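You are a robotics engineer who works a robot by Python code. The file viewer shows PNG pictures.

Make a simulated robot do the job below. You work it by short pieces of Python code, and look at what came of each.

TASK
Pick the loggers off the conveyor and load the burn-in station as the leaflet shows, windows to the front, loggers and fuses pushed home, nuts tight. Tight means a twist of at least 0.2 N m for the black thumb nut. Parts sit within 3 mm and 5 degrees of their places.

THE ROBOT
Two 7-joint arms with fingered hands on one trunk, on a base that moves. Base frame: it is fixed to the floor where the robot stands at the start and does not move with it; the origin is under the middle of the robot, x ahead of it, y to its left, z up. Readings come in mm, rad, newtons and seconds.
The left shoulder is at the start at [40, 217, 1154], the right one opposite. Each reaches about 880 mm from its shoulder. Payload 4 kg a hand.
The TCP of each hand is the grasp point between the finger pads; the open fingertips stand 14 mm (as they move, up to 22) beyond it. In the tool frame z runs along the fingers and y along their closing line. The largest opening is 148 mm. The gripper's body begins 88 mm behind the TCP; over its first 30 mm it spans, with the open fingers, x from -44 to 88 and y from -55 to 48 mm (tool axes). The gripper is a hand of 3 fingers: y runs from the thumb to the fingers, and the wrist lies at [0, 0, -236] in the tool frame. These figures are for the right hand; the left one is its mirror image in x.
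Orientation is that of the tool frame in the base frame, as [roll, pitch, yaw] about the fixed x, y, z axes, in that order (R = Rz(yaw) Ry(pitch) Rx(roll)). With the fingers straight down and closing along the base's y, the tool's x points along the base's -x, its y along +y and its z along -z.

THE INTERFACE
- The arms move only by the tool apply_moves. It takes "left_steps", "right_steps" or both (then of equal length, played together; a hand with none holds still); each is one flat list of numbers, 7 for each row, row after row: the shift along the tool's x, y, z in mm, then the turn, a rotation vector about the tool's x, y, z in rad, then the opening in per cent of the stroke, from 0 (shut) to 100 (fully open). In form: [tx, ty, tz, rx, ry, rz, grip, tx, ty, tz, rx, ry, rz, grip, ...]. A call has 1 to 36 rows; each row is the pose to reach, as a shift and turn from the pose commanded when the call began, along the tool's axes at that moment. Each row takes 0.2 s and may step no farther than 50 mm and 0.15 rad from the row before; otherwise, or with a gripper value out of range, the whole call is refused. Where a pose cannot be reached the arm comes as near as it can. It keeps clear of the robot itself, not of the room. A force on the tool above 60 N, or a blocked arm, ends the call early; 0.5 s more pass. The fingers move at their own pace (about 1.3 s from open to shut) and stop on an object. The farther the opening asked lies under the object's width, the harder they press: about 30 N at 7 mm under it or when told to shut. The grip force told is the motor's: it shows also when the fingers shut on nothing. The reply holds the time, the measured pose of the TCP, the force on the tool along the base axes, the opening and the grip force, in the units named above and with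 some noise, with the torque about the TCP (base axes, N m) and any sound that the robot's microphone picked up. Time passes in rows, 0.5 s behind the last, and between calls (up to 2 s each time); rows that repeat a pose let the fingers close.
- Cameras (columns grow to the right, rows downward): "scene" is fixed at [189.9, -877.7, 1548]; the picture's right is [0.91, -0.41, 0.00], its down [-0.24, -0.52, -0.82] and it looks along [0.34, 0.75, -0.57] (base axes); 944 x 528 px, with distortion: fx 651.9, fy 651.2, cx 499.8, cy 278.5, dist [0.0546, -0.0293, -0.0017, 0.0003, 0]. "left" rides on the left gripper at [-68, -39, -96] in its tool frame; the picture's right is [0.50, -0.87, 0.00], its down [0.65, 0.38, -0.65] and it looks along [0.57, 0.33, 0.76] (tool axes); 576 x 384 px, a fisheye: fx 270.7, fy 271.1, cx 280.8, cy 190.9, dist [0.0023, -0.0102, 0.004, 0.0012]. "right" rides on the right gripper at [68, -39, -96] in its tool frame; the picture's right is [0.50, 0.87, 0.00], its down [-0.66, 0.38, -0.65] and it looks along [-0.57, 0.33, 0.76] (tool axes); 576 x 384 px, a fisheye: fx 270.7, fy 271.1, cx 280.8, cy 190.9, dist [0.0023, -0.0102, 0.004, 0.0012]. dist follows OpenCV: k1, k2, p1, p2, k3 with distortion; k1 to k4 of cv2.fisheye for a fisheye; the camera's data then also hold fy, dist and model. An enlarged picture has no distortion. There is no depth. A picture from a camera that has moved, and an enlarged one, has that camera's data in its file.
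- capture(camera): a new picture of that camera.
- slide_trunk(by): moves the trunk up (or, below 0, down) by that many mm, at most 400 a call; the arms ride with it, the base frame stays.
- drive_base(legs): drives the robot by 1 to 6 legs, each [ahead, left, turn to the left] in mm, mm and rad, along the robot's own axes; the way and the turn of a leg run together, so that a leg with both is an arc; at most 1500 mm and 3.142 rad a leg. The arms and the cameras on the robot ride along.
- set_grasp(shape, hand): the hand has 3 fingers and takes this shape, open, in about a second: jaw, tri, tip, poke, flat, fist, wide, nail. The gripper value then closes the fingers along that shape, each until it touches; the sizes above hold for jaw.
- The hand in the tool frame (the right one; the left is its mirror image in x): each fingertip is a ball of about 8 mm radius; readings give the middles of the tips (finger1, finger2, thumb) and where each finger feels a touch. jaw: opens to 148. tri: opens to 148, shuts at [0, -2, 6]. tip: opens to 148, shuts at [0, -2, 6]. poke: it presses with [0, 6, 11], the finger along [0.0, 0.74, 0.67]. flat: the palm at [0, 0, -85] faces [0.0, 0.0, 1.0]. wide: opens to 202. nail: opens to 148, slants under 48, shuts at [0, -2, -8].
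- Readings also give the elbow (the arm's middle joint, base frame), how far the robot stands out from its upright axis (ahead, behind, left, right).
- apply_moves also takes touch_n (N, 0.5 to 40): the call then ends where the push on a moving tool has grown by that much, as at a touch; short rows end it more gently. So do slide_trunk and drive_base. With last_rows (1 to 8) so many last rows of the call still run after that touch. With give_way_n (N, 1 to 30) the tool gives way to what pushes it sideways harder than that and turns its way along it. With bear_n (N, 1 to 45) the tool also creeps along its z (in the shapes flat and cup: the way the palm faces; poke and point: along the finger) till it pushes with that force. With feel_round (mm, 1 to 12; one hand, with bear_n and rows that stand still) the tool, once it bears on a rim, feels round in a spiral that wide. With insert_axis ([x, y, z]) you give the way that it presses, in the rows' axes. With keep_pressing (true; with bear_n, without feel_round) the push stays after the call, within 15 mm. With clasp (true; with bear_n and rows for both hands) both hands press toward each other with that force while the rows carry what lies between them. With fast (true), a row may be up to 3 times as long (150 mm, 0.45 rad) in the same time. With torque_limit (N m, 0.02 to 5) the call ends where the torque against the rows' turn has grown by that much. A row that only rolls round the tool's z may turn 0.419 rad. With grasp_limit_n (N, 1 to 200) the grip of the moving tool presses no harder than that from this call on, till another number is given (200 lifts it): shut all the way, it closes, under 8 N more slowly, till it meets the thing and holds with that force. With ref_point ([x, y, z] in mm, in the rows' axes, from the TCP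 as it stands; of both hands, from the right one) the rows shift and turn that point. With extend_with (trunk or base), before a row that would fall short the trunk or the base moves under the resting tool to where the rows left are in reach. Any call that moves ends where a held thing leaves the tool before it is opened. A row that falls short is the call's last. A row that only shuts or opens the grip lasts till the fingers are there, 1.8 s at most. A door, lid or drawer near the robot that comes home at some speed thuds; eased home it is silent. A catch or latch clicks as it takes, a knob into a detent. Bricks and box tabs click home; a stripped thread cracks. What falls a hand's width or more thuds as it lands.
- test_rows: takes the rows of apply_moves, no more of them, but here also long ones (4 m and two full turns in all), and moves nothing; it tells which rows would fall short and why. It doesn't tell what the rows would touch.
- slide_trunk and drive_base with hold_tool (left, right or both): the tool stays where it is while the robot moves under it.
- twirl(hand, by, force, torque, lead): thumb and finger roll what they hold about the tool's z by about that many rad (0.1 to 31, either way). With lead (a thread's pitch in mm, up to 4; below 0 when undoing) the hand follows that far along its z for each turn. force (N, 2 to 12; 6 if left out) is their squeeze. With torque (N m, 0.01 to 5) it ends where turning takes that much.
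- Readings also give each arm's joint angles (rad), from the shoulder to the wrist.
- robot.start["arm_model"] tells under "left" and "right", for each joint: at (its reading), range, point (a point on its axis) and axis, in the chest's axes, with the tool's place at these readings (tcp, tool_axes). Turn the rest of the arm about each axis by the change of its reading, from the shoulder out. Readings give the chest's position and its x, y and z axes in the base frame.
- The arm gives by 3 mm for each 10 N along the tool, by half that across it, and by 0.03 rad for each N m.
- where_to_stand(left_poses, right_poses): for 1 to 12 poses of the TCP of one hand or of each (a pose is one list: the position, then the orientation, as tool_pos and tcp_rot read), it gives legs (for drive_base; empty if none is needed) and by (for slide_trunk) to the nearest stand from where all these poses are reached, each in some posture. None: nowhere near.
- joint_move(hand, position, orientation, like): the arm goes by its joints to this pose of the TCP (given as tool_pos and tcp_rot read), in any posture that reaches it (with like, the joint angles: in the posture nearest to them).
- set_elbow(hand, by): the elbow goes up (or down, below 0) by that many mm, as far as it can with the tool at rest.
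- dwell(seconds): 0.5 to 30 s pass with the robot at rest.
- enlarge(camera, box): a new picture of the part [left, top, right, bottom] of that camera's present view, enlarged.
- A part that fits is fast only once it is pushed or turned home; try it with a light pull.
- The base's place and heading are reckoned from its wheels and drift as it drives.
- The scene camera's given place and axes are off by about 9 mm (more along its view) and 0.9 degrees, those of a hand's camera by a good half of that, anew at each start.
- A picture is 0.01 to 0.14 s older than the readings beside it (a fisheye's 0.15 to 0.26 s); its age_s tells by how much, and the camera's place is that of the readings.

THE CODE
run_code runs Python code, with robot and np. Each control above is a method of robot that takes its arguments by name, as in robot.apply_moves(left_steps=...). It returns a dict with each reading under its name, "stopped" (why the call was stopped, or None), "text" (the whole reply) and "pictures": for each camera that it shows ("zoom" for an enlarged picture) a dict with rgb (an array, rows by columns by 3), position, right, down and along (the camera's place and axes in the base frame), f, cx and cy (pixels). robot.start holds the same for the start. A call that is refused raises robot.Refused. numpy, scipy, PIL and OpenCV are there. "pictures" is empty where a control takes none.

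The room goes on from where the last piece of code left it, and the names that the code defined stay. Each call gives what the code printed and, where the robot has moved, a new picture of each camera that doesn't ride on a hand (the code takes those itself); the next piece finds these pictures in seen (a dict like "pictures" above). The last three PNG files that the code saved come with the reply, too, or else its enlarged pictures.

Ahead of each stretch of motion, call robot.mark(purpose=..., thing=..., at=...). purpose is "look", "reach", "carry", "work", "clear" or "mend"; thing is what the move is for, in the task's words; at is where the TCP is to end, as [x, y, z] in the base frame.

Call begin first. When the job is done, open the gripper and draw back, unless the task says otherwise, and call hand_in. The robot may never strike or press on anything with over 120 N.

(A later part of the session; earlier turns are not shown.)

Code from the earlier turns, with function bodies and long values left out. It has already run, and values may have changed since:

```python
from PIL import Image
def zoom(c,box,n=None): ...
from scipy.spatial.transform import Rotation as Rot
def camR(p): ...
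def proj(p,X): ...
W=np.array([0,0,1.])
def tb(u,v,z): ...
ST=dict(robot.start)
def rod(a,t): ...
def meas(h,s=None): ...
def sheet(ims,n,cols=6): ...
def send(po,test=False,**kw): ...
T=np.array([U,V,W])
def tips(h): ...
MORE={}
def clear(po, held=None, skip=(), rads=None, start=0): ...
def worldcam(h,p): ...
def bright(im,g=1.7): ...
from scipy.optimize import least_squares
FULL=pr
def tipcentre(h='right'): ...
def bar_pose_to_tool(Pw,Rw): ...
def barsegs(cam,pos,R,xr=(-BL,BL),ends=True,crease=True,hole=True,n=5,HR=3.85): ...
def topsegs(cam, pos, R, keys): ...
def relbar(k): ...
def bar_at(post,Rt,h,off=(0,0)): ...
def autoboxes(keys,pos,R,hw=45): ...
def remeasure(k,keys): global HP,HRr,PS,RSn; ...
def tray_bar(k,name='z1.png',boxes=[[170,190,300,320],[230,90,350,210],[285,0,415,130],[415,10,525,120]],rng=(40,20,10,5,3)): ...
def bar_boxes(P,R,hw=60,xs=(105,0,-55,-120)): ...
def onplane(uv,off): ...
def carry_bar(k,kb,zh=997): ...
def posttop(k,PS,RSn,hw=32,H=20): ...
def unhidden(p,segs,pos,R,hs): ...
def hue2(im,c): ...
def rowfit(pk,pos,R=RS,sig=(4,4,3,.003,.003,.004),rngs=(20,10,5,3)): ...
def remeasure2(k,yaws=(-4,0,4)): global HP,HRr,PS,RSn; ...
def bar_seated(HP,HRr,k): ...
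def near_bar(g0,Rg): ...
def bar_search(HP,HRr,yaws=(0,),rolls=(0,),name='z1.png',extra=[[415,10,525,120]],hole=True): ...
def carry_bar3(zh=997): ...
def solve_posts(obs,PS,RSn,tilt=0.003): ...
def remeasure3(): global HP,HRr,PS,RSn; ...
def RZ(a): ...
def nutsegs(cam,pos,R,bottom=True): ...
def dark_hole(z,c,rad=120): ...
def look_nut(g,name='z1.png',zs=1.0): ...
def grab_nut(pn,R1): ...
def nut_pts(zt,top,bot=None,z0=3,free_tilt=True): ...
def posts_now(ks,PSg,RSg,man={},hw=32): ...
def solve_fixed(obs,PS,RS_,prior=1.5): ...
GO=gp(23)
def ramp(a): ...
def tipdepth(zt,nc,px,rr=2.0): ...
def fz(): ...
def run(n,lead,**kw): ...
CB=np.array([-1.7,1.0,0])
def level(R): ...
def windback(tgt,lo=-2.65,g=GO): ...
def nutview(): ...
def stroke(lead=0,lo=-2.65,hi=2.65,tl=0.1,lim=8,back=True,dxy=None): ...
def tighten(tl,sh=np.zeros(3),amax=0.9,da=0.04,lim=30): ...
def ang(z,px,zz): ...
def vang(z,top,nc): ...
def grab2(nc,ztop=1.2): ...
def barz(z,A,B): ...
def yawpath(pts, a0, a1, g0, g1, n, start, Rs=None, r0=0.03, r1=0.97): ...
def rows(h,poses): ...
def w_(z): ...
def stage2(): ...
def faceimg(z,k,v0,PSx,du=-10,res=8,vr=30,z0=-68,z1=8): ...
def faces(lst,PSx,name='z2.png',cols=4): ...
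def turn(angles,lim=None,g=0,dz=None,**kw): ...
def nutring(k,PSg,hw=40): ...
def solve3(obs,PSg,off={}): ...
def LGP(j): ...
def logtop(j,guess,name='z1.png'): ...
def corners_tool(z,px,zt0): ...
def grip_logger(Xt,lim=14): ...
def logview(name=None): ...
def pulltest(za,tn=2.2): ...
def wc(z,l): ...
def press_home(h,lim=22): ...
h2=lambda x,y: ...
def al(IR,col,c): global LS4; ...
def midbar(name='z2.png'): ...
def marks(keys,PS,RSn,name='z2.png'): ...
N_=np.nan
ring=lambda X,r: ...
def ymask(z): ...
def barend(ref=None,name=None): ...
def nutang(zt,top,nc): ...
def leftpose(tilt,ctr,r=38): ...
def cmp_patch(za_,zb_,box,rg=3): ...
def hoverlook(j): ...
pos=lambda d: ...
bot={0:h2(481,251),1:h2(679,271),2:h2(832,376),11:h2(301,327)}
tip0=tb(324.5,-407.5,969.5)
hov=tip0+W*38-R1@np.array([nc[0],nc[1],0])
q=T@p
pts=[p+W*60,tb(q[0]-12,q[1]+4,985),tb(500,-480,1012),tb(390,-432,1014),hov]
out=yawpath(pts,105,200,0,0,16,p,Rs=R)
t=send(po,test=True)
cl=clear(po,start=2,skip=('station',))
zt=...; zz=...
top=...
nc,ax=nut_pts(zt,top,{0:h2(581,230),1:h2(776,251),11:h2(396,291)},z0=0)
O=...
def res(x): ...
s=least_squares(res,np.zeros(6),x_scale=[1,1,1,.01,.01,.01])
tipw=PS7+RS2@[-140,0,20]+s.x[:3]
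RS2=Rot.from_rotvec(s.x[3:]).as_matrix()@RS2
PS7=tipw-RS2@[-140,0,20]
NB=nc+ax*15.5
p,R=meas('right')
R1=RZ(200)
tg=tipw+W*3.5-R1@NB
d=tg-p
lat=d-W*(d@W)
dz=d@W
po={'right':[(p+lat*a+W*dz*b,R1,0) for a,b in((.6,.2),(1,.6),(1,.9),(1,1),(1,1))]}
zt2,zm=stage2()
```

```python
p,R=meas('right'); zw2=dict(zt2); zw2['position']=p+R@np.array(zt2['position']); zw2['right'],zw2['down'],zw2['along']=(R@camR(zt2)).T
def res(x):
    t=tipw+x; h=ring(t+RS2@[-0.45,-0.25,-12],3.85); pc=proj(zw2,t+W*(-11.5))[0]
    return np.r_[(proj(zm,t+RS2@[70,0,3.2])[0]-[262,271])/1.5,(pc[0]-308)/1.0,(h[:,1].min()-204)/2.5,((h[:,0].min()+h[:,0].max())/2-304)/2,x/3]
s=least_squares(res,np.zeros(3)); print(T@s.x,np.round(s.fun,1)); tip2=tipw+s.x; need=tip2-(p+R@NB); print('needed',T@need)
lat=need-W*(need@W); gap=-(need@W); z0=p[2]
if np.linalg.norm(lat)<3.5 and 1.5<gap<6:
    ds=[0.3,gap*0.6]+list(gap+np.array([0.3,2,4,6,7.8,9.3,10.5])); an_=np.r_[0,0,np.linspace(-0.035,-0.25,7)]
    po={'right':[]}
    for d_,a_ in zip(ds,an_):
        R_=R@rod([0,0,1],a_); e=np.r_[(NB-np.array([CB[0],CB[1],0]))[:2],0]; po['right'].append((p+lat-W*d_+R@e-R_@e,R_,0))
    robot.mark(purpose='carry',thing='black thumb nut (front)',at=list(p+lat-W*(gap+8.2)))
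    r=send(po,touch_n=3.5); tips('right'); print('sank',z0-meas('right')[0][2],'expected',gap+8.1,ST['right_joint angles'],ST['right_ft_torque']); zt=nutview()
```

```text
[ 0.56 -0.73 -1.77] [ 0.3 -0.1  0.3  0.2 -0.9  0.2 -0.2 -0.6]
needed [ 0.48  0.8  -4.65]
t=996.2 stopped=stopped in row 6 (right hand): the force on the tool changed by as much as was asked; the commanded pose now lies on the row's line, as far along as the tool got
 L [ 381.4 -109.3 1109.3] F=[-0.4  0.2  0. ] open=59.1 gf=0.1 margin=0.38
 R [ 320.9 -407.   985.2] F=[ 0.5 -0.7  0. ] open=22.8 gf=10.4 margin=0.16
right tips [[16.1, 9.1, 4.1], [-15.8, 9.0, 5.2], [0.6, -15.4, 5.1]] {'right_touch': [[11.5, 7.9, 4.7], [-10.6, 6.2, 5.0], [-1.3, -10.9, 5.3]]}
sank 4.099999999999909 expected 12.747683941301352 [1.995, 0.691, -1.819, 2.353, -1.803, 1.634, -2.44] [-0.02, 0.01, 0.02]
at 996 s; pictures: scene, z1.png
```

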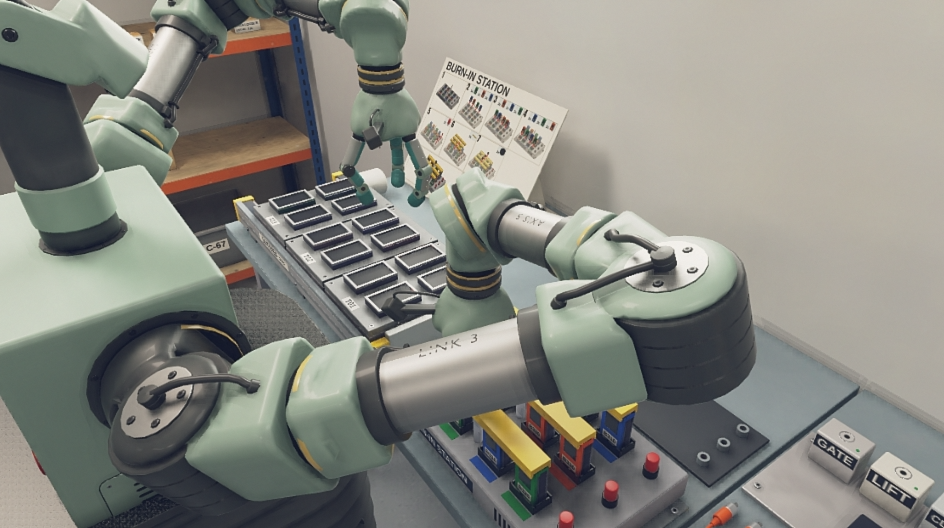

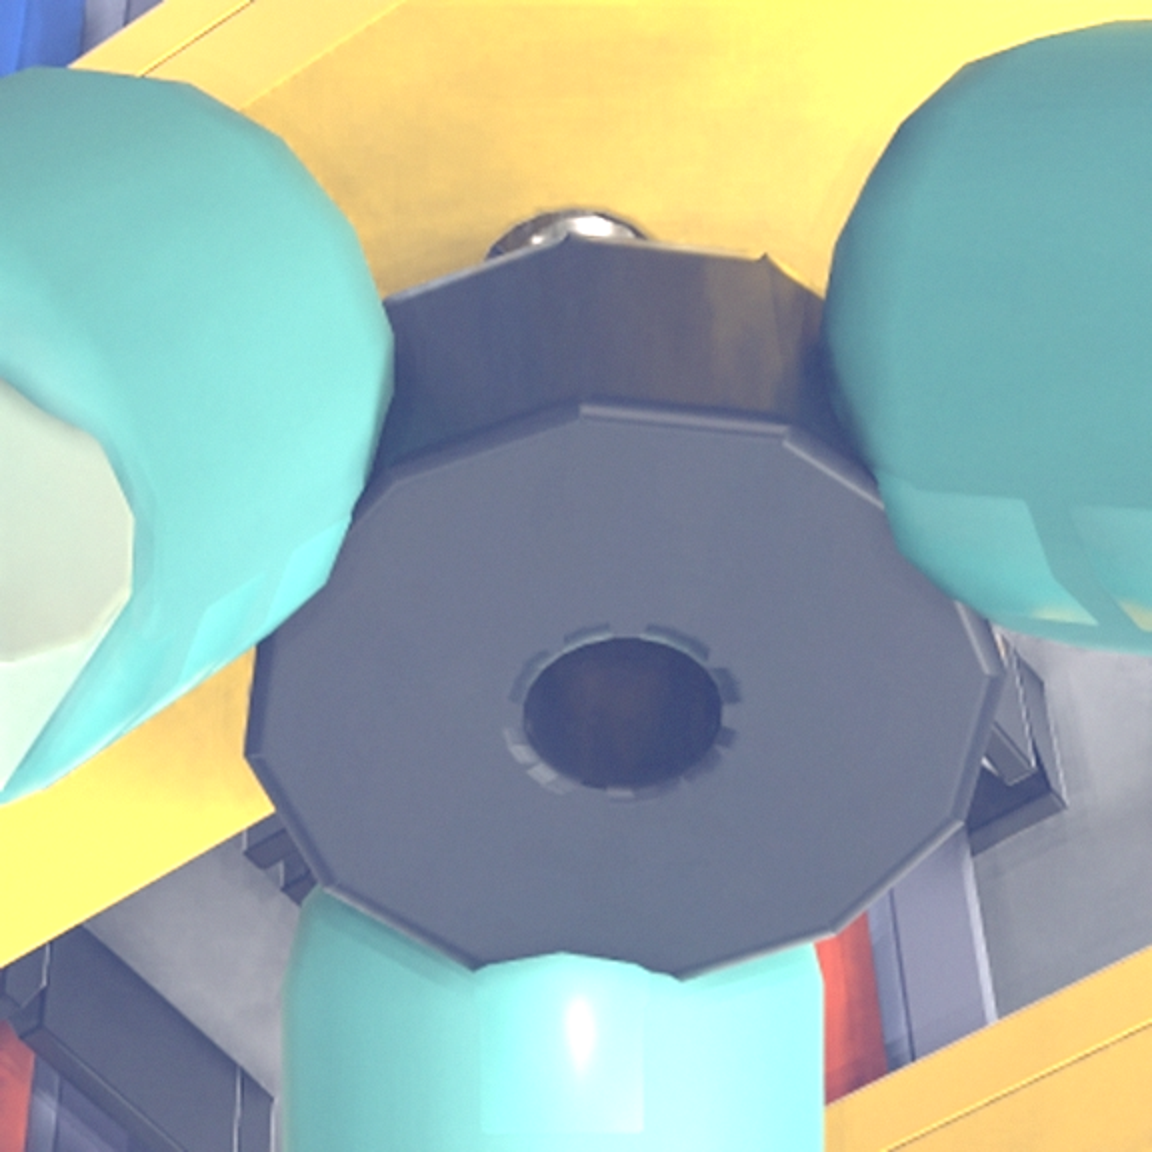

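```python
top=np.array([(579,403),(790,425),(N_,N_),(1006,676),(964,824),(836,934),(N_,N_),(N_,N_),(323,888),(245,756),(N_,N_),(389,473)])/2-.25
nc,ax=nut_pts(zt,top,{0:h2(570,234),1:h2(767,254)},z0=0); NB=nc+ax*15.5
tipw=tip2; PS7=tipw-RS2@[-140,0,20]; zt2,zm=stage2()
zz=[]
for k,H in ((2,23.2),):
    c=proj(worldcam('right',dict(FULL)),PS7+RS2@[(k-2)*70,0,H])[0]; zz.append(worldcam('right',zoom('right',[c[0]-24,c[1]-24,c[0]+24,c[1]+24]))); print(proj(zz[-1],PS7+RS2@[(k-2)*70,0,H]))
zh=worldcam('right',zoom('right',[275,140,305,170])); sheet([bright(zh['rgb'],1.3),bright(zz[0]['rgb'],2)],'z3.png',2)
```

```text
nut top in tool [-1.96  2.9  -0.18] axis [-0.35 -0.01] rms 0.7
needed by readings [-0.07 -1.19 -1.36] middle nut expected at [[276.79 280.85]]
[[275.81 277.16]]
at 996 s; pictures: z2.png, z3.png
```

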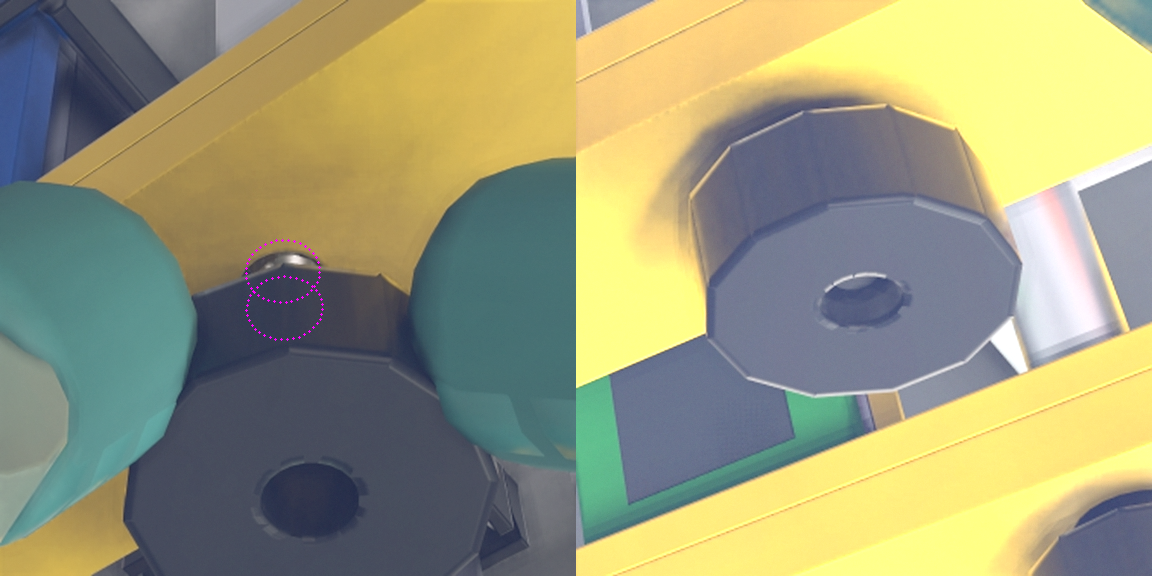

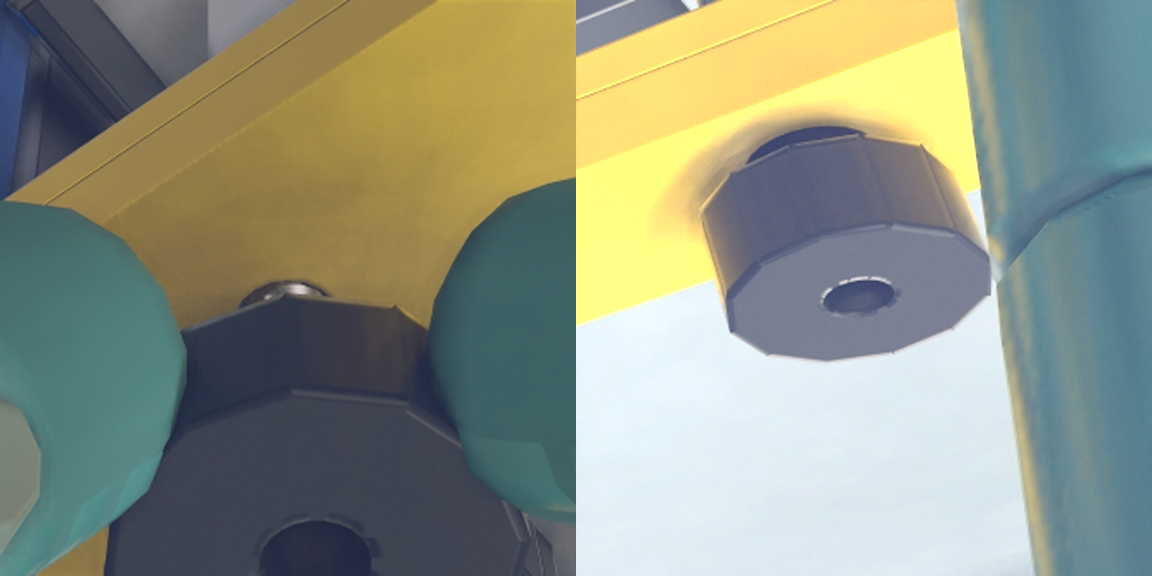

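```python
p,R=meas('right'); zw2=dict(zt2); zw2['position']=p+R@np.array(zt2['position']); zw2['right'],zw2['down'],zw2['along']=(R@camR(zt2)).T
an=np.linspace(0,2*np.pi,720)
def res(x):
    t=tipw+x[:3]; Rr=rod([0,0,1],x[3])@RS2; h=ring(t+Rr@[-0.45,-0.25,-12],3.85); cc=h.mean(0)
    e=[np.min(np.linalg.norm(h-q_,axis=1))*np.sign(np.linalg.norm(q_-cc)-np.linalg.norm(h[np.argmin(np.linalg.norm(h-q_,axis=1))]-cc)) for q_ in np.array([(288,252.),(246,272),(322,264)])]
    return np.r_[(proj(zm,t+Rr@[70,0,3.2])[0]-[288,300])/1.5,(proj(zz[0],t+Rr@[140,0,3.2])[0]-[284,297])/2,np.array(e)/1.5,x[:3]/3,x[3]/0.004]
s=least_squares(res,np.zeros(4),x_scale=[1,1,1,.01]); print(T@s.x[:3],np.degrees(s.x[3]),np.round(s.fun,1)); tip2=tipw+s.x[:3]; need=tip2-(p+R@NB); print('needed',T@need)
```

```text
[0.58 0.46 1.79] -0.14711354815937663 [-0.3  0.3  0.4 -0.5  0.   0.1 -0.1  0.2  0.2  0.6 -0.6]
needed [ 0.51 -0.73  0.43]
at 996 s; pictures: none, as the robot has not moved
```

```python
lat=(need-W*(need@W))*1.2; z0=p[2]; po={'right':[]}
for d_,a_ in zip([-0.6,-0.4,1,2.8,4.6,6.4,8,9.3,10.3],np.r_[0,0,np.linspace(-0.03,-0.2,7)]):
    R_=R@rod([0,0,1],a_); e=np.r_[(NB-np.array([CB[0],CB[1],0]))[:2],0]; po['right'].append((p+lat-W*d_+R@e-R_@e,R_,0))
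r=send(po,touch_n=3.5); tips('right'); print('sank',z0-meas('right')[0][2],'expected 7.7',ST['right_joint angles'],ST['right_ft_torque']); zt=nutview()
```

```text
t=998.7 stopped=stopped in row 9 (right hand): the force on the tool changed by as much as was asked; the commanded pose now lies on the row's line, as far along as the tool got
 L [ 381.3 -108.9 1109.2] F=[-0.2  0.5  0.3] open=59.1 gf=0.0 margin=0.38
 R [ 321.5 -408.1  977.1] F=[0.6 0.6 1.3] open=21.7 gf=11.2 margin=0.16
right tips [[16.1, 9.1, 4.1], [-15.8, 9.0, 5.2], [0.6, -15.4, 5.1]] {'right_touch': [[10.9, 8.0, 4.9], [-11.2, 7.3, 4.9], [-1.5, -10.6, 5.0]]}
sank 8.100000000000023 expected 7.7 [1.988, 0.693, -1.843, 2.354, -1.817, 1.614, -2.597] [0.0, -0.02, -0.02]
at 999 s; pictures: scene, z1.png
```

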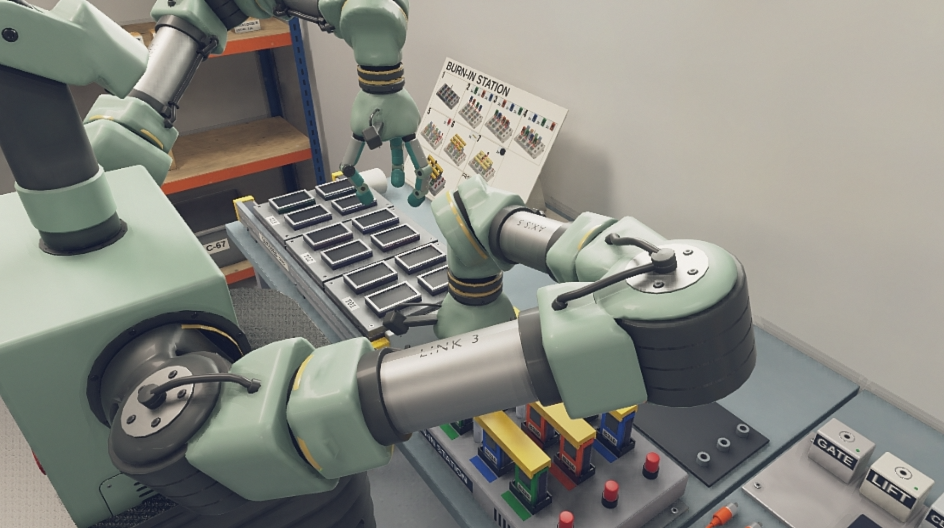

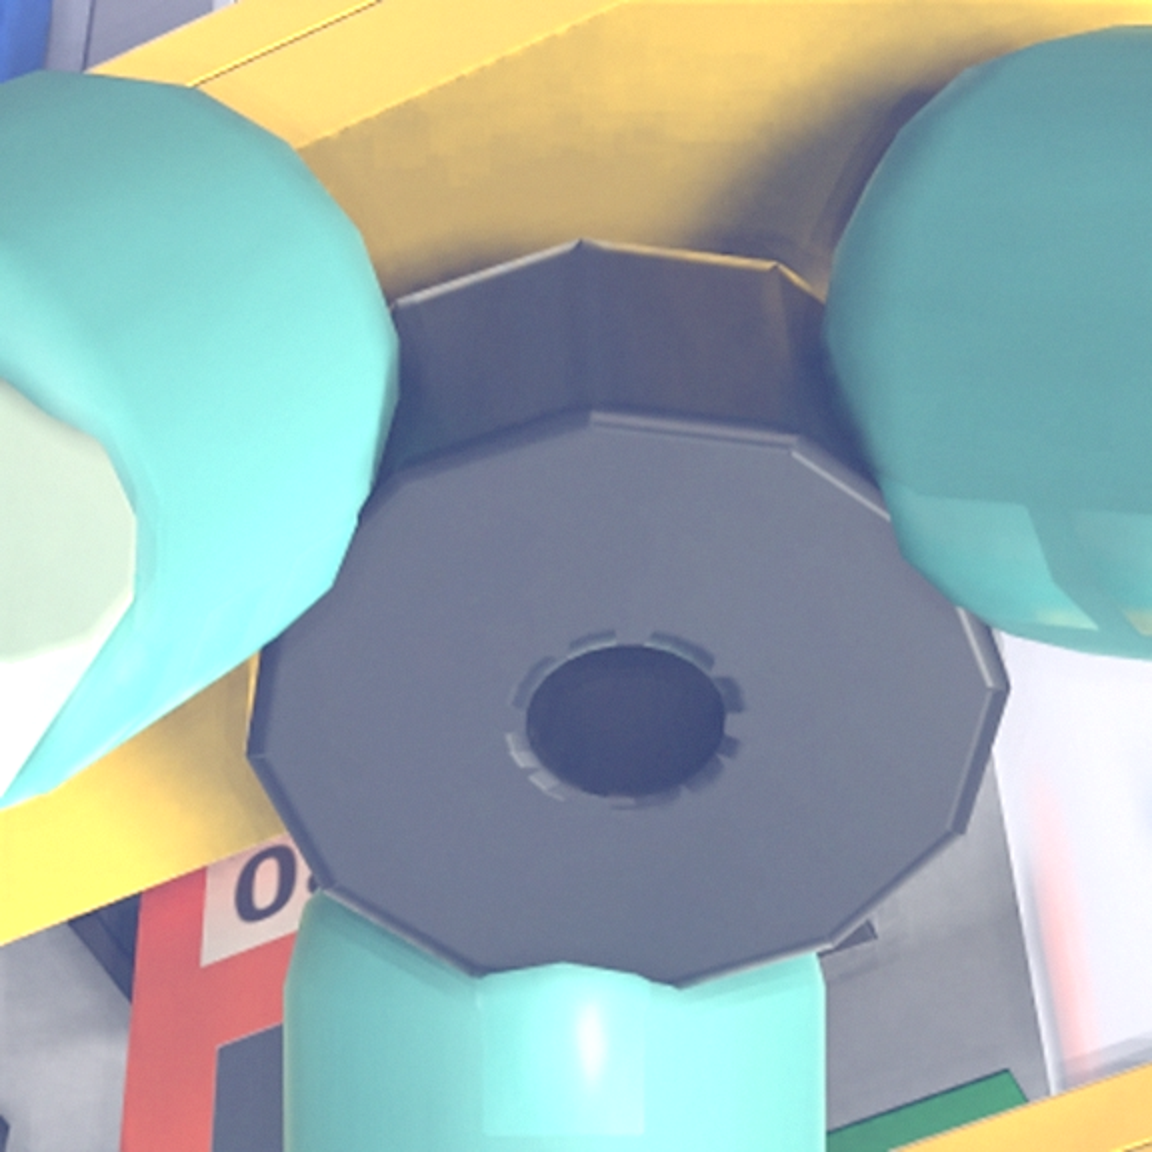

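```python
import inspect
p,R=meas('right'); print(T@p,ST['right_joint angles'],ST['right_ft_force'],ST['right_ft_torque'],ST['right_gripper_force'],ST['right_opening'],GO,CB); tips('right')
zt=nutview()
barend(name='z2.png');
```

```text
[ 321.49 -408.13  977.1 ] [1.988, 0.693, -1.843, 2.354, -1.817, 1.614, -2.597] [0.5, 0.7, 1.3] [0.0, -0.02, -0.02] 11.2 21.7 20.27027027027027 [-1.7  1.   0. ]
right tips [[16.1, 9.1, 4.1], [-15.8, 9.0, 5.2], [0.6, -15.4, 5.1]] {'right_touch': [[10.9, 8.0, 4.9], [-11.2, 7.3, 4.9], [-1.5, -10.6, 5.0]]}
bar end shift px [-17.68   7.2 ] = -2.23 mm in u rms 0.010
at 999 s; pictures: z1.png, z2.png
```

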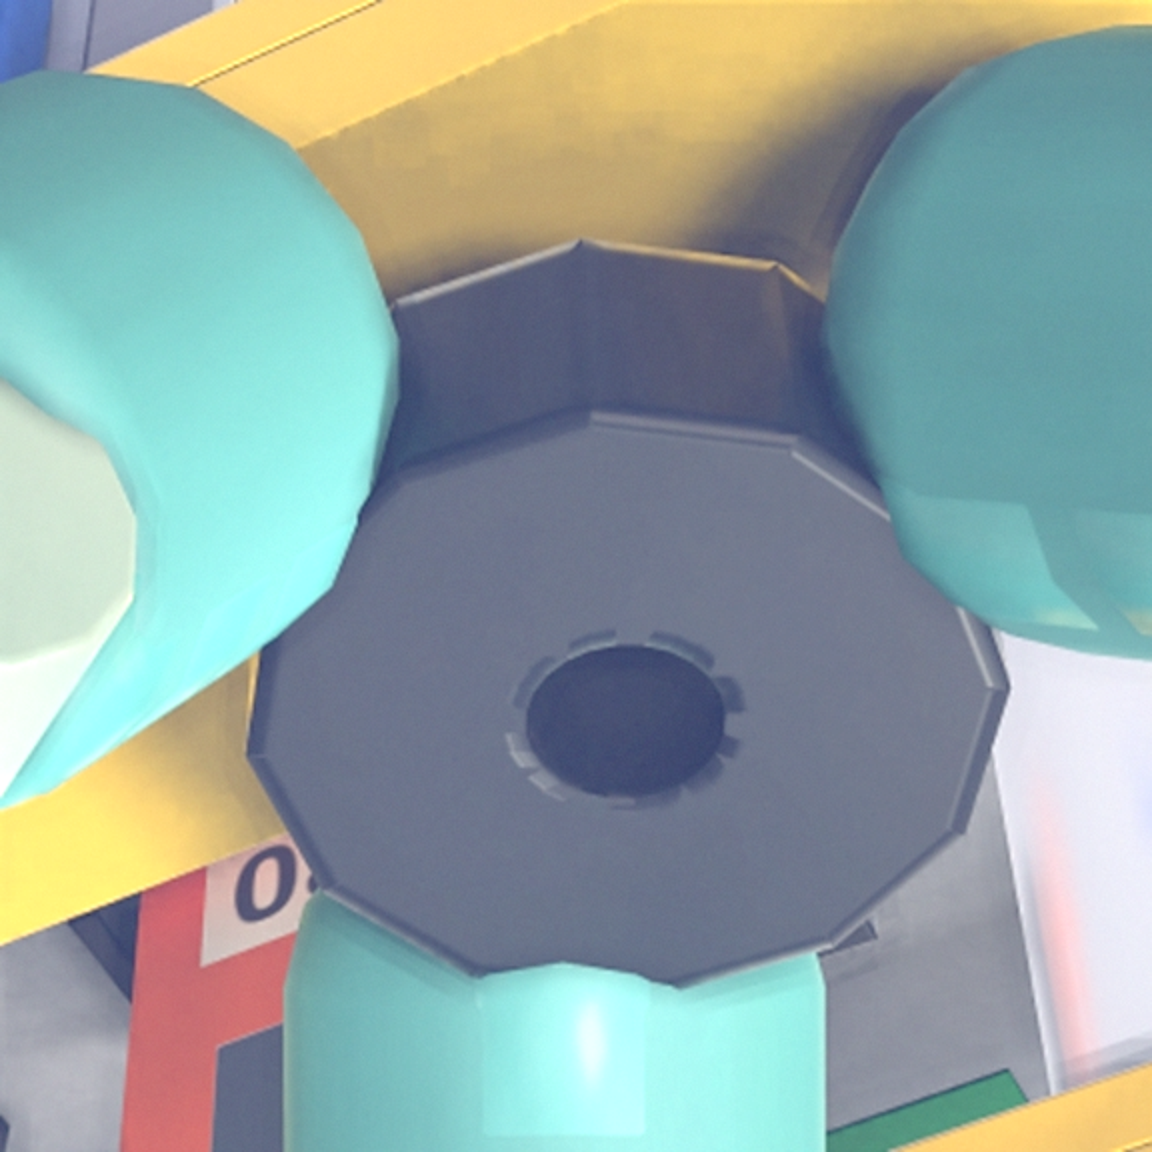

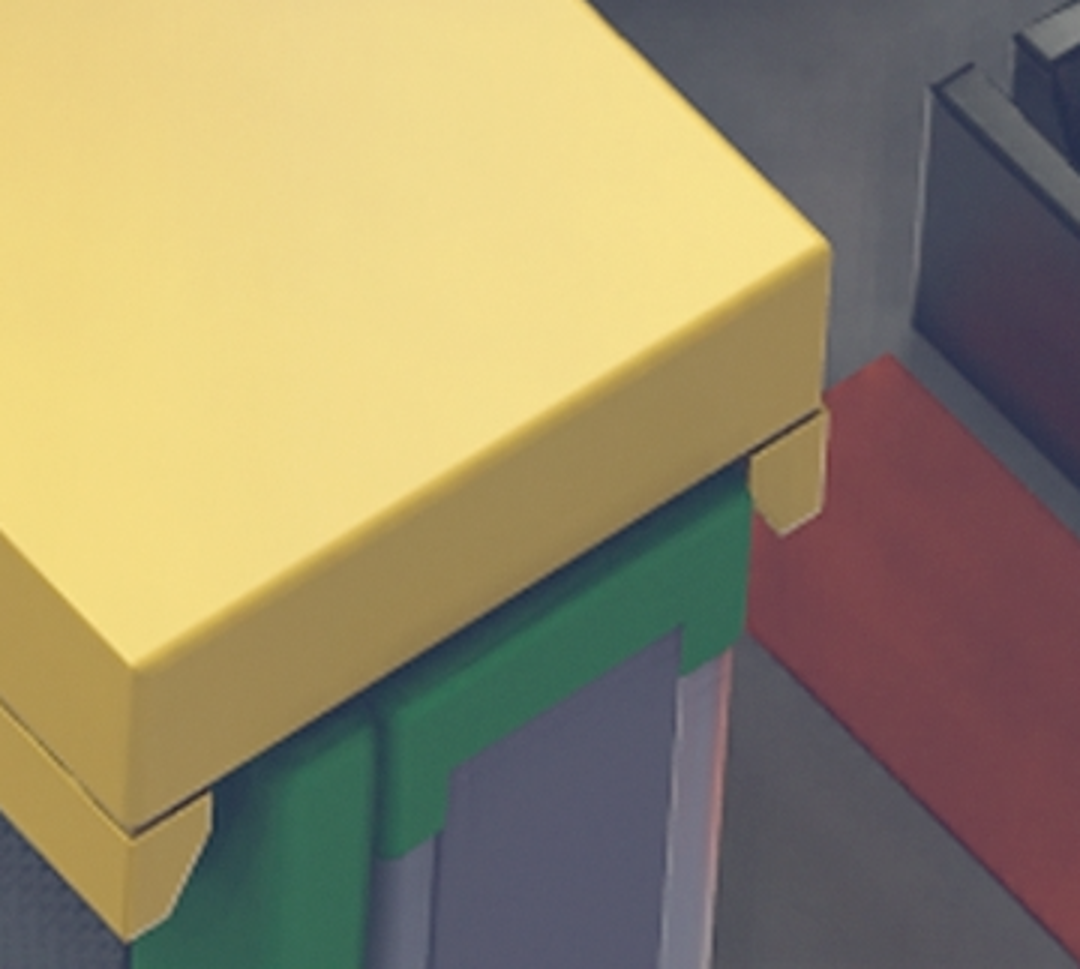

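```python
top=[h2(590,412),h2(795,437),N_,h2(1007,685),h2(963,833),h2(833,948),h2(678,988),h2(480,977),h2(322,890),h2(248,755),N_,N_]
nc,ax=nut_pts(zt,top,{0:h2(582,240),1:h2(778,262)},0)
print(nutang(zt,top,nc),vang(zt,top,nc),tipcentre())
p,R=meas('right'); d=R@((nc-CB)*[1,1,0]); print('shift uvz',T@d, 'tilt',np.degrees(np.arccos(-R[2,2])))
```

```text
Traceback (most recent call last):
  File "code393", line 2, in <module>
    nc,ax=nut_pts(zt,top,{0:h2(582,240),1:h2(778,262)},0)
          ~~~~~~~^^^^^^^^^^^^^^^^^^^^^^^^^^^^^^^^^^^^^^^^
  File "code192", line 2, in nut_pts
    top=np.array(top,float); ok=~np.isnan(top[:,0]); o,d=ray(zt,np.nanmean(top,0)); c0=o+d*(z0-o[2])/d[2]; i0=np.argmax(ok); o,d=ray(zt,top[i0]); v=o+d*(z0-o[2])/d[2]-c0
ValueError: setting an array element with a sequence. The requested array has an inhomogeneous shape after 1 dimensions. The detected shape was (12,) + inhomogeneous part.
at 999 s; pictures: none, as the robot has not moved
```

```python
print(N_)
NN=np.array([np.nan,np.nan])
top=[h2(590,412),h2(795,437),NN,h2(1007,685),h2(963,833),h2(833,948),h2(678,988),h2(480,977),h2(322,890),h2(248,755),NN,NN]
nc,ax=nut_pts(zt,top,{0:h2(582,240),1:h2(778,262)},0)
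print(nutang(zt,top,nc),vang(zt,top,nc),tipcentre())
p,R=meas('right'); d=R@((nc-CB)*[1,1,0]); print('shift uvz',T@d, 'tilt',np.degrees(np.arccos(-R[2,2])))
```

```text
nan
nut top in tool [-2.21  3.22 -0.06] axis [0.32 0.94] rms 2.2
19.82498475152832 323.13356742802694 (array([0.17, 2.02]), np.float64(17.429075802087855))
shift uvz [ 2.13  0.79 -0.02] tilt 0.6004663563714189
at 999 s; pictures: none, as the robot has not moved
```

```python
robot.mark(purpose='work',thing='black thumb nut (front)',at=[float(x) for x in p+d])
r=stroke(lead=1.0,lim=10,tl=0.08,dxy=d)
print(ST['right_ft_force'])
zt=nutview()
```

```text
rows 18 dt 5.1 q [1.534, 0.686, -1.276, 2.346, -2.187, 2.232, 2.41] torque [-0.02, -0.04, 0.02]
t=1003.8 stopped=None
 L [ 381.  -109.7 1109.5] F=[ 0.1 -0.8 -1. ] open=59.1 gf=0.1 margin=0.38
 R [ 323.7 -407.   975.6] F=[-0.4 -2.   0. ] open=20.2 gf=9.3 margin=0.17
right tips [[14.8, 8.8, 5.4], [-16.1, 7.7, 5.9], [0.6, -17.4, 5.8]] {'right_touch': [[10.1, 6.8, 6.0], [-12.1, 4.6, 6.1], [-2.2, -12.0, 5.5]]}
[0.0, -2.0, 0.0]
at 1004 s; pictures: scene, z1.png
```

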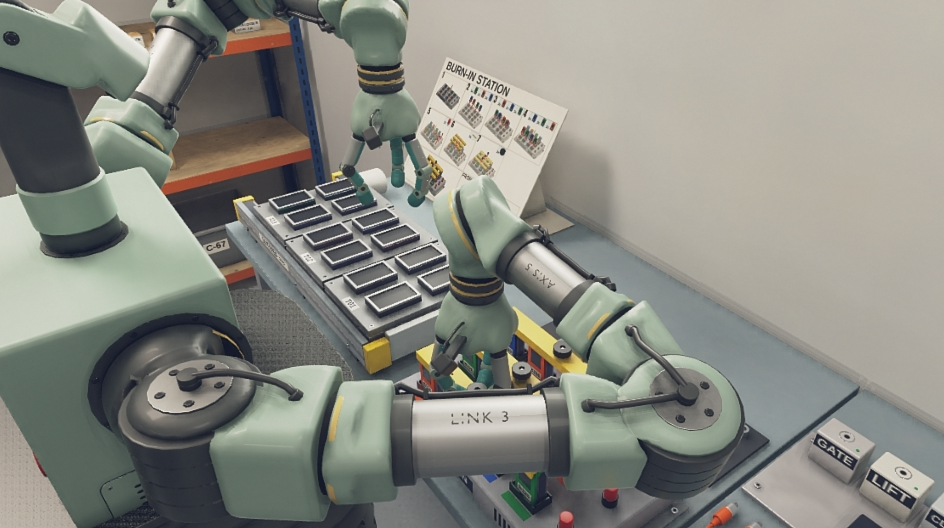

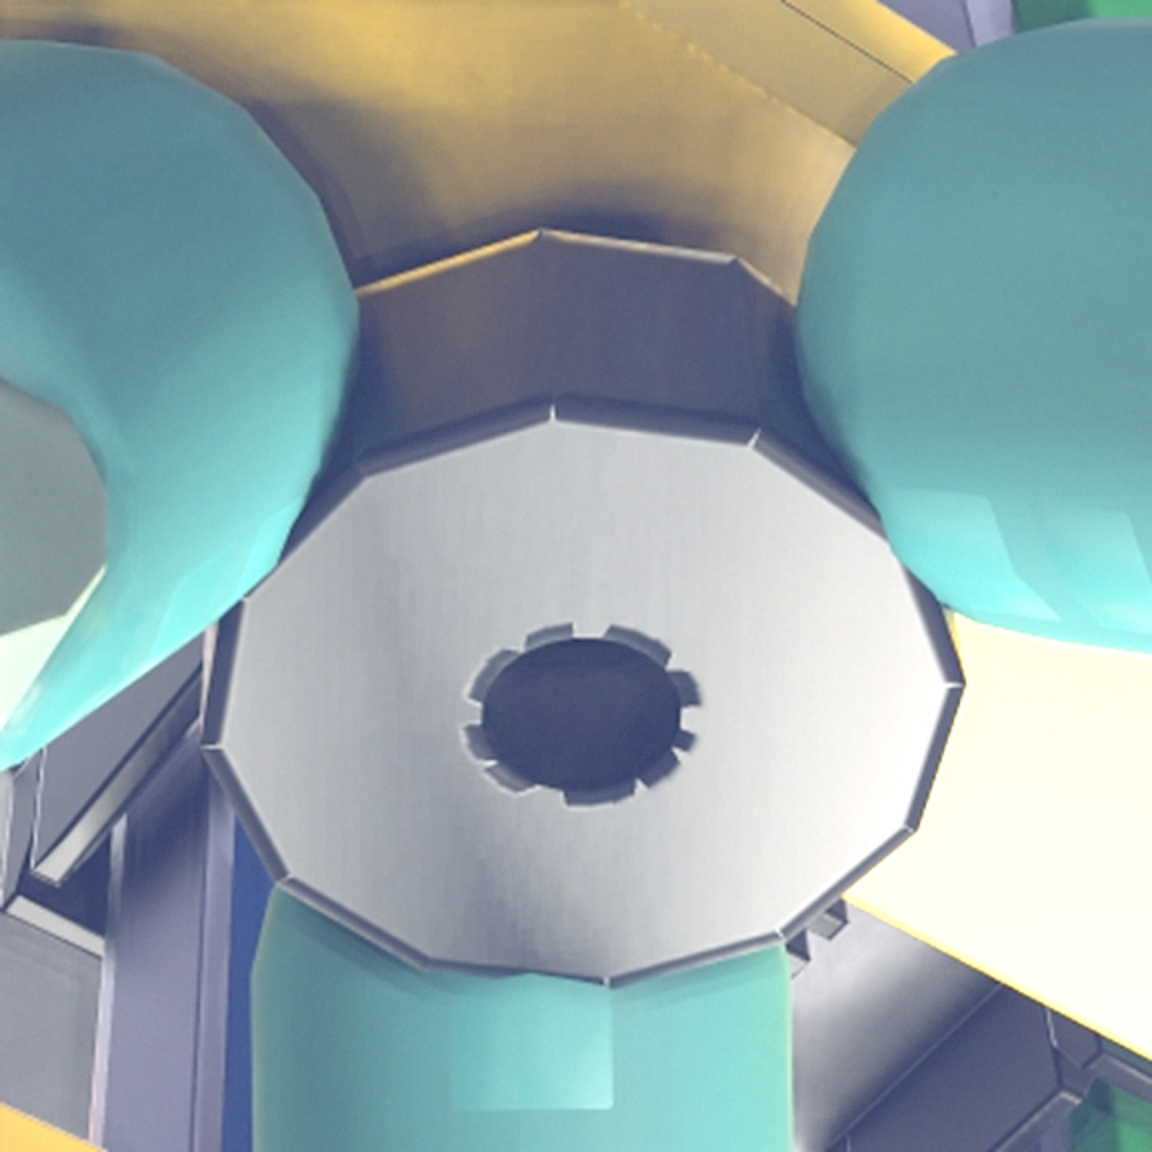

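```python
top=[h2(553,405),h2(757,435),NN,h2(962,685),h2(915,830),h2(782,938),h2(608,985),h2(425,968),h2(280,882),h2(205,747),h2(242,598),h2(358,467)]
nc,ax=nut_pts(zt,top,{0:h2(541,230),1:h2(737,258)},0)
print(nutang(zt,top,nc),vang(zt,top,nc),tipcentre())
p,R=meas('right'); d=R@((nc-CB)*[1,1,0]); print('shift uvz',T@d, 'tilt',np.degrees(np.arccos(-R[2,2])), ST['right_elbow'])
```

```text
nut top in tool [-3.18  2.1   0.61] axis [-0.58 -0.73] rms 1.5
21.485457229065503 324.62276160562794 (array([-0.36,  0.07]), np.float64(17.493993737847205))
shift uvz [ 1.41  1.17 -0.02] tilt 0.7504137469377932 [456.2, -597.0, 1150.6]
at 1004 s; pictures: none, as the robot has not moved
```

```python
for ld in (0.6,0.4):
    F=np.array(ST['right_ft_force'])*[1,1,0]
    r=stroke(lead=ld,lim=10,tl=0.075,dxy=F*0.1)
    print(ST['right_ft_force'],ST['right_elbow'])
    if r['stopped']: break
zt=nutview()
```

```text
rows 30 dt 8.3 q [1.494, 0.681, -1.237, 2.353, -2.236, 2.281, 2.625] torque [0.02, -0.06, 0.04]
t=1012.1 stopped=None
 L [ 381.5 -109.4 1109.3] F=[ 0.2 -0.2 -0.1] open=59.1 gf=0.1 margin=0.38
 R [ 324.  -406.8  975.9] F=[ 2.1 -0.6  0.6] open=20.4 gf=7.7 margin=0.16
right tips [[16.9, 9.3, 5.9], [-15.6, 8.7, 6.1], [0.6, -17.4, 5.8]] {'right_touch': [[11.7, 6.2, 6.2], [-10.7, 8.1, 5.5], [1.3, -12.1, 6.0]]}
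[2.2, -0.1, 0.6] [459.0, -596.3, 1141.6]
rows 31 dt 8.4 q [1.497, 0.679, -1.236, 2.353, -2.236, 2.283, 2.655] torque [-0.03, 0.0, 0.02]
t=1020.5 stopped=None
 L [ 381.1 -109.4 1109.4] F=[-0.8  0.5  0.5] open=59.1 gf=0.0 margin=0.38
 R [ 323.6 -406.6  975.7] F=[-1.2 -0.2 -0.1] open=22.7 gf=7.2 margin=0.16
right tips [[16.5, 9.1, 4.9], [-15.8, 9.8, 4.6], [0.0, -18.7, 5.0]] {'right_touch': [[10.2, 6.9, 5.1], [-11.3, 7.5, 4.8], [-0.7, -10.9, 5.3]]}
[-1.1, -0.4, -0.1] [458.6, -596.0, 1143.4]
at 1020 s; pictures: scene, z1.png
```

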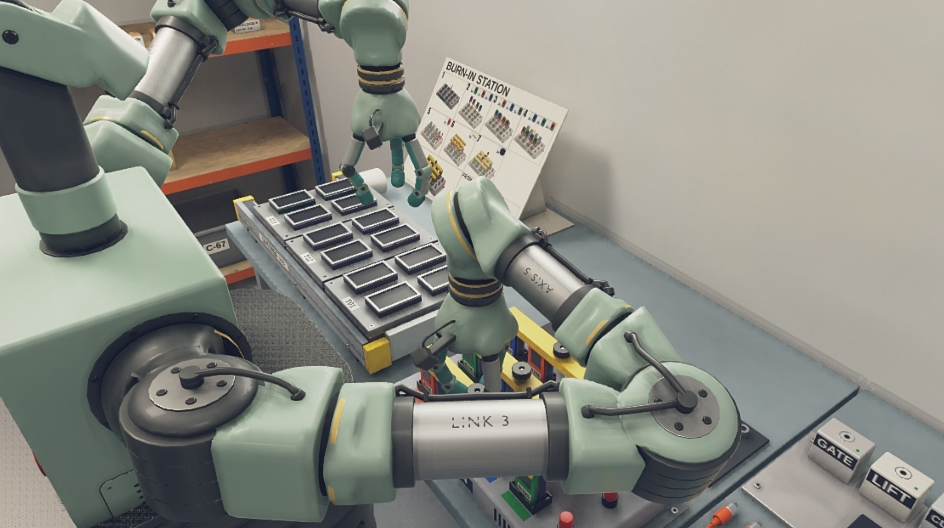

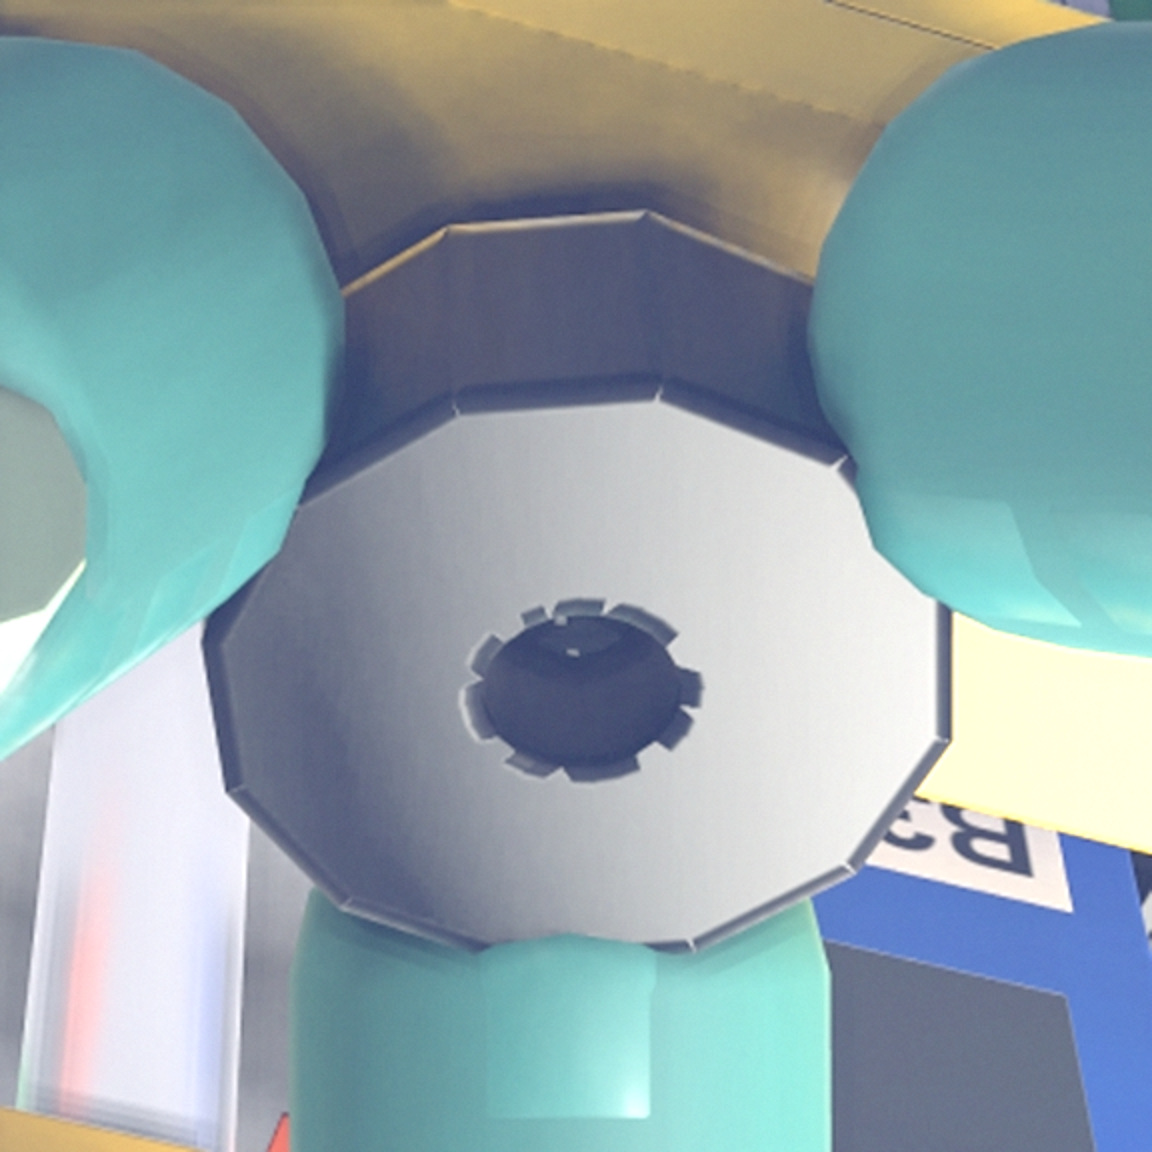

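```python
top=[h2(660,385),h2(843,460),h2(950,598),h2(948,740),h2(853,872),h2(693,948),h2(485,950),h2(345,905),h2(228,792),h2(203,640),NN,h2(455,400)]
nc,ax=nut_pts(zt,top,{0:h2(647,210),11:h2(448,226)},0)
print(nutang(zt,top,nc),vang(zt,top,nc),tipcentre())
p,R=meas('right'); d=R@((nc-CB)*[1,1,0]); print('shift uvz',T@d, 'tilt',np.degrees(np.arccos(-R[2,2])), 'nut top z',p[2]-nc[2])
print('tip depth',tipdepth(zt,nc,h2(580,675)))
```

```text
nut top in tool [-2.52  1.51  0.84] axis [ 0.62 -0.59] rms 2.6
23.32666229173364 340.92449248126337 (array([0.15, 0.01]), np.float64(18.71083517933547))
shift uvz [ 0.91  0.33 -0.  ] tilt 0.23168500749916082 nut top z 974.8568498606228
tip depth 3.649999999999973
at 1020 s; pictures: none, as the robot has not moved
```

```python
im=zt['rgb'].astype(float); c=im[280:410,220:360]; c=np.clip((c-c.min())/(60)*255,0,255).astype(np.uint8)
Image.fromarray(c).resize((1120,1040),Image.BICUBIC).save('z2.png')
for y in (645,655,665,675,685): print(y,tipdepth(zt,nc,h2(580,y)))
```

```text
645 5.299999999999967
655 4.749999999999968
665 4.199999999999971
675 3.649999999999973
685 3.0999999999999748
at 1020 s; pictures: z2.png
```

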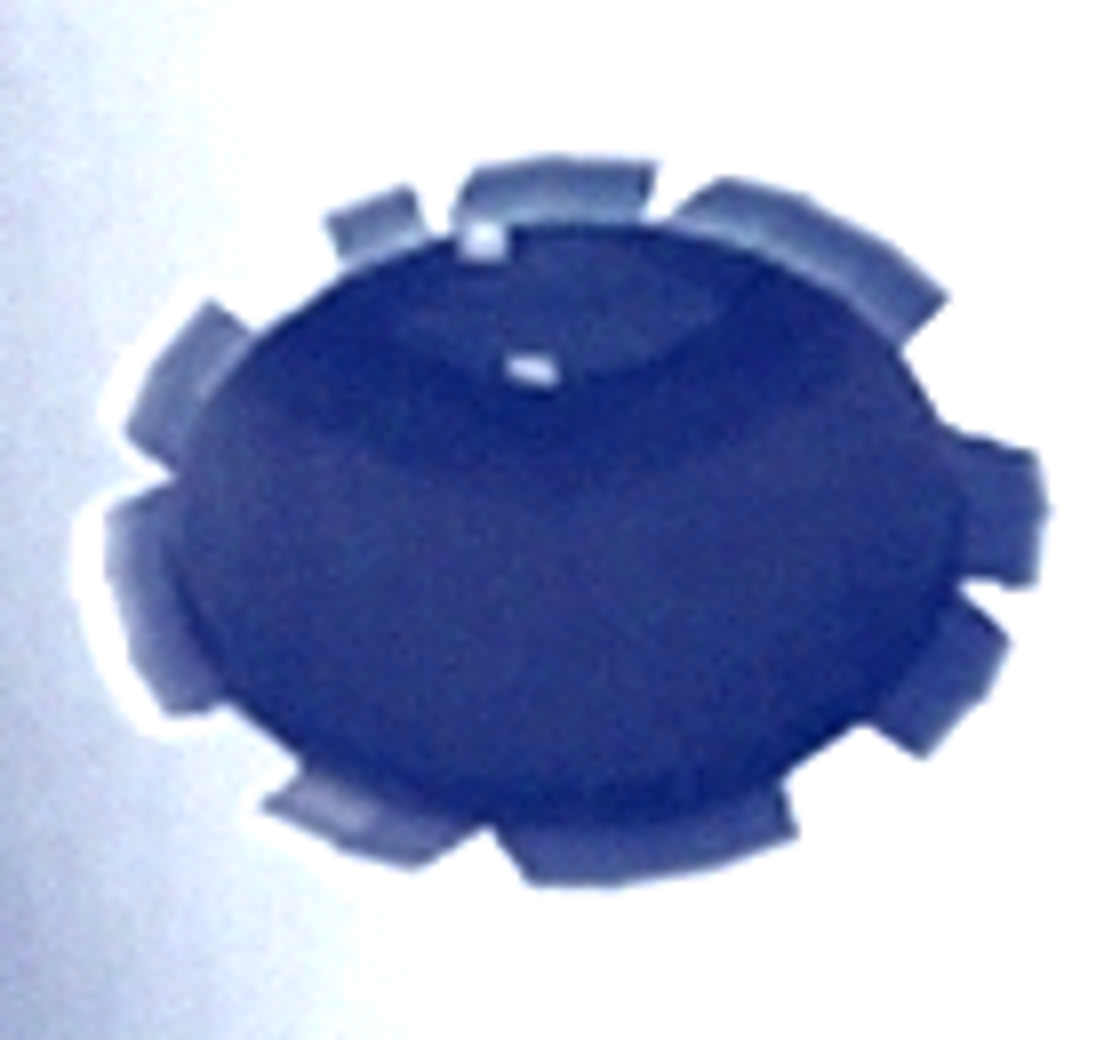

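```python
F=np.array(ST['right_ft_force'])*[1,1,0]
r=stroke(lead=0.7,lim=10,tl=0.075,dxy=F*0.1+0.3*d)
print(ST['right_ft_force'],ST['right_elbow'],ST['right_tcp_rot'])
zt=nutview()
def bore(zt,box=(220,270,360,400)):
    im=zt['rgb'].astype(float); c=im[box[1]:box[3],box[0]:box[2]]; c=np.clip((c-c.min())/(70)*255,0,255).astype(np.uint8)
    Image.fromarray(c).resize((1120,1040),Image.BICUBIC).save('z2.png')
bore(zt)
```

```text
rows 31 dt 8.0 q [1.497, 0.681, -1.239, 2.353, -2.229, 2.271, 2.658] torque [0.03, 0.0, 0.02]
t=1028.5 stopped=None
 L [ 381.4 -108.7 1109.2] F=[ 0.5 -0.5 -0.1] open=59.1 gf=0.1 margin=0.38
 R [ 324.  -404.5  975.5] F=[ 1.1  2.4 -0.4] open=22.7 gf=10.2 margin=0.16
right tips [[16.5, 9.1, 4.9], [-14.7, 7.5, 5.7], [0.0, -19.4, 5.3]] {'right_touch': [[11.9, 5.5, 5.2], [-11.0, 4.8, 5.7], [0.0, -12.5, 5.2]]}
[0.6, 2.6, -0.4] [456.0, -594.0, 1140.1] [3.14, -0.008, 3.138]
at 1029 s; pictures: scene, z1.png, z2.png
```

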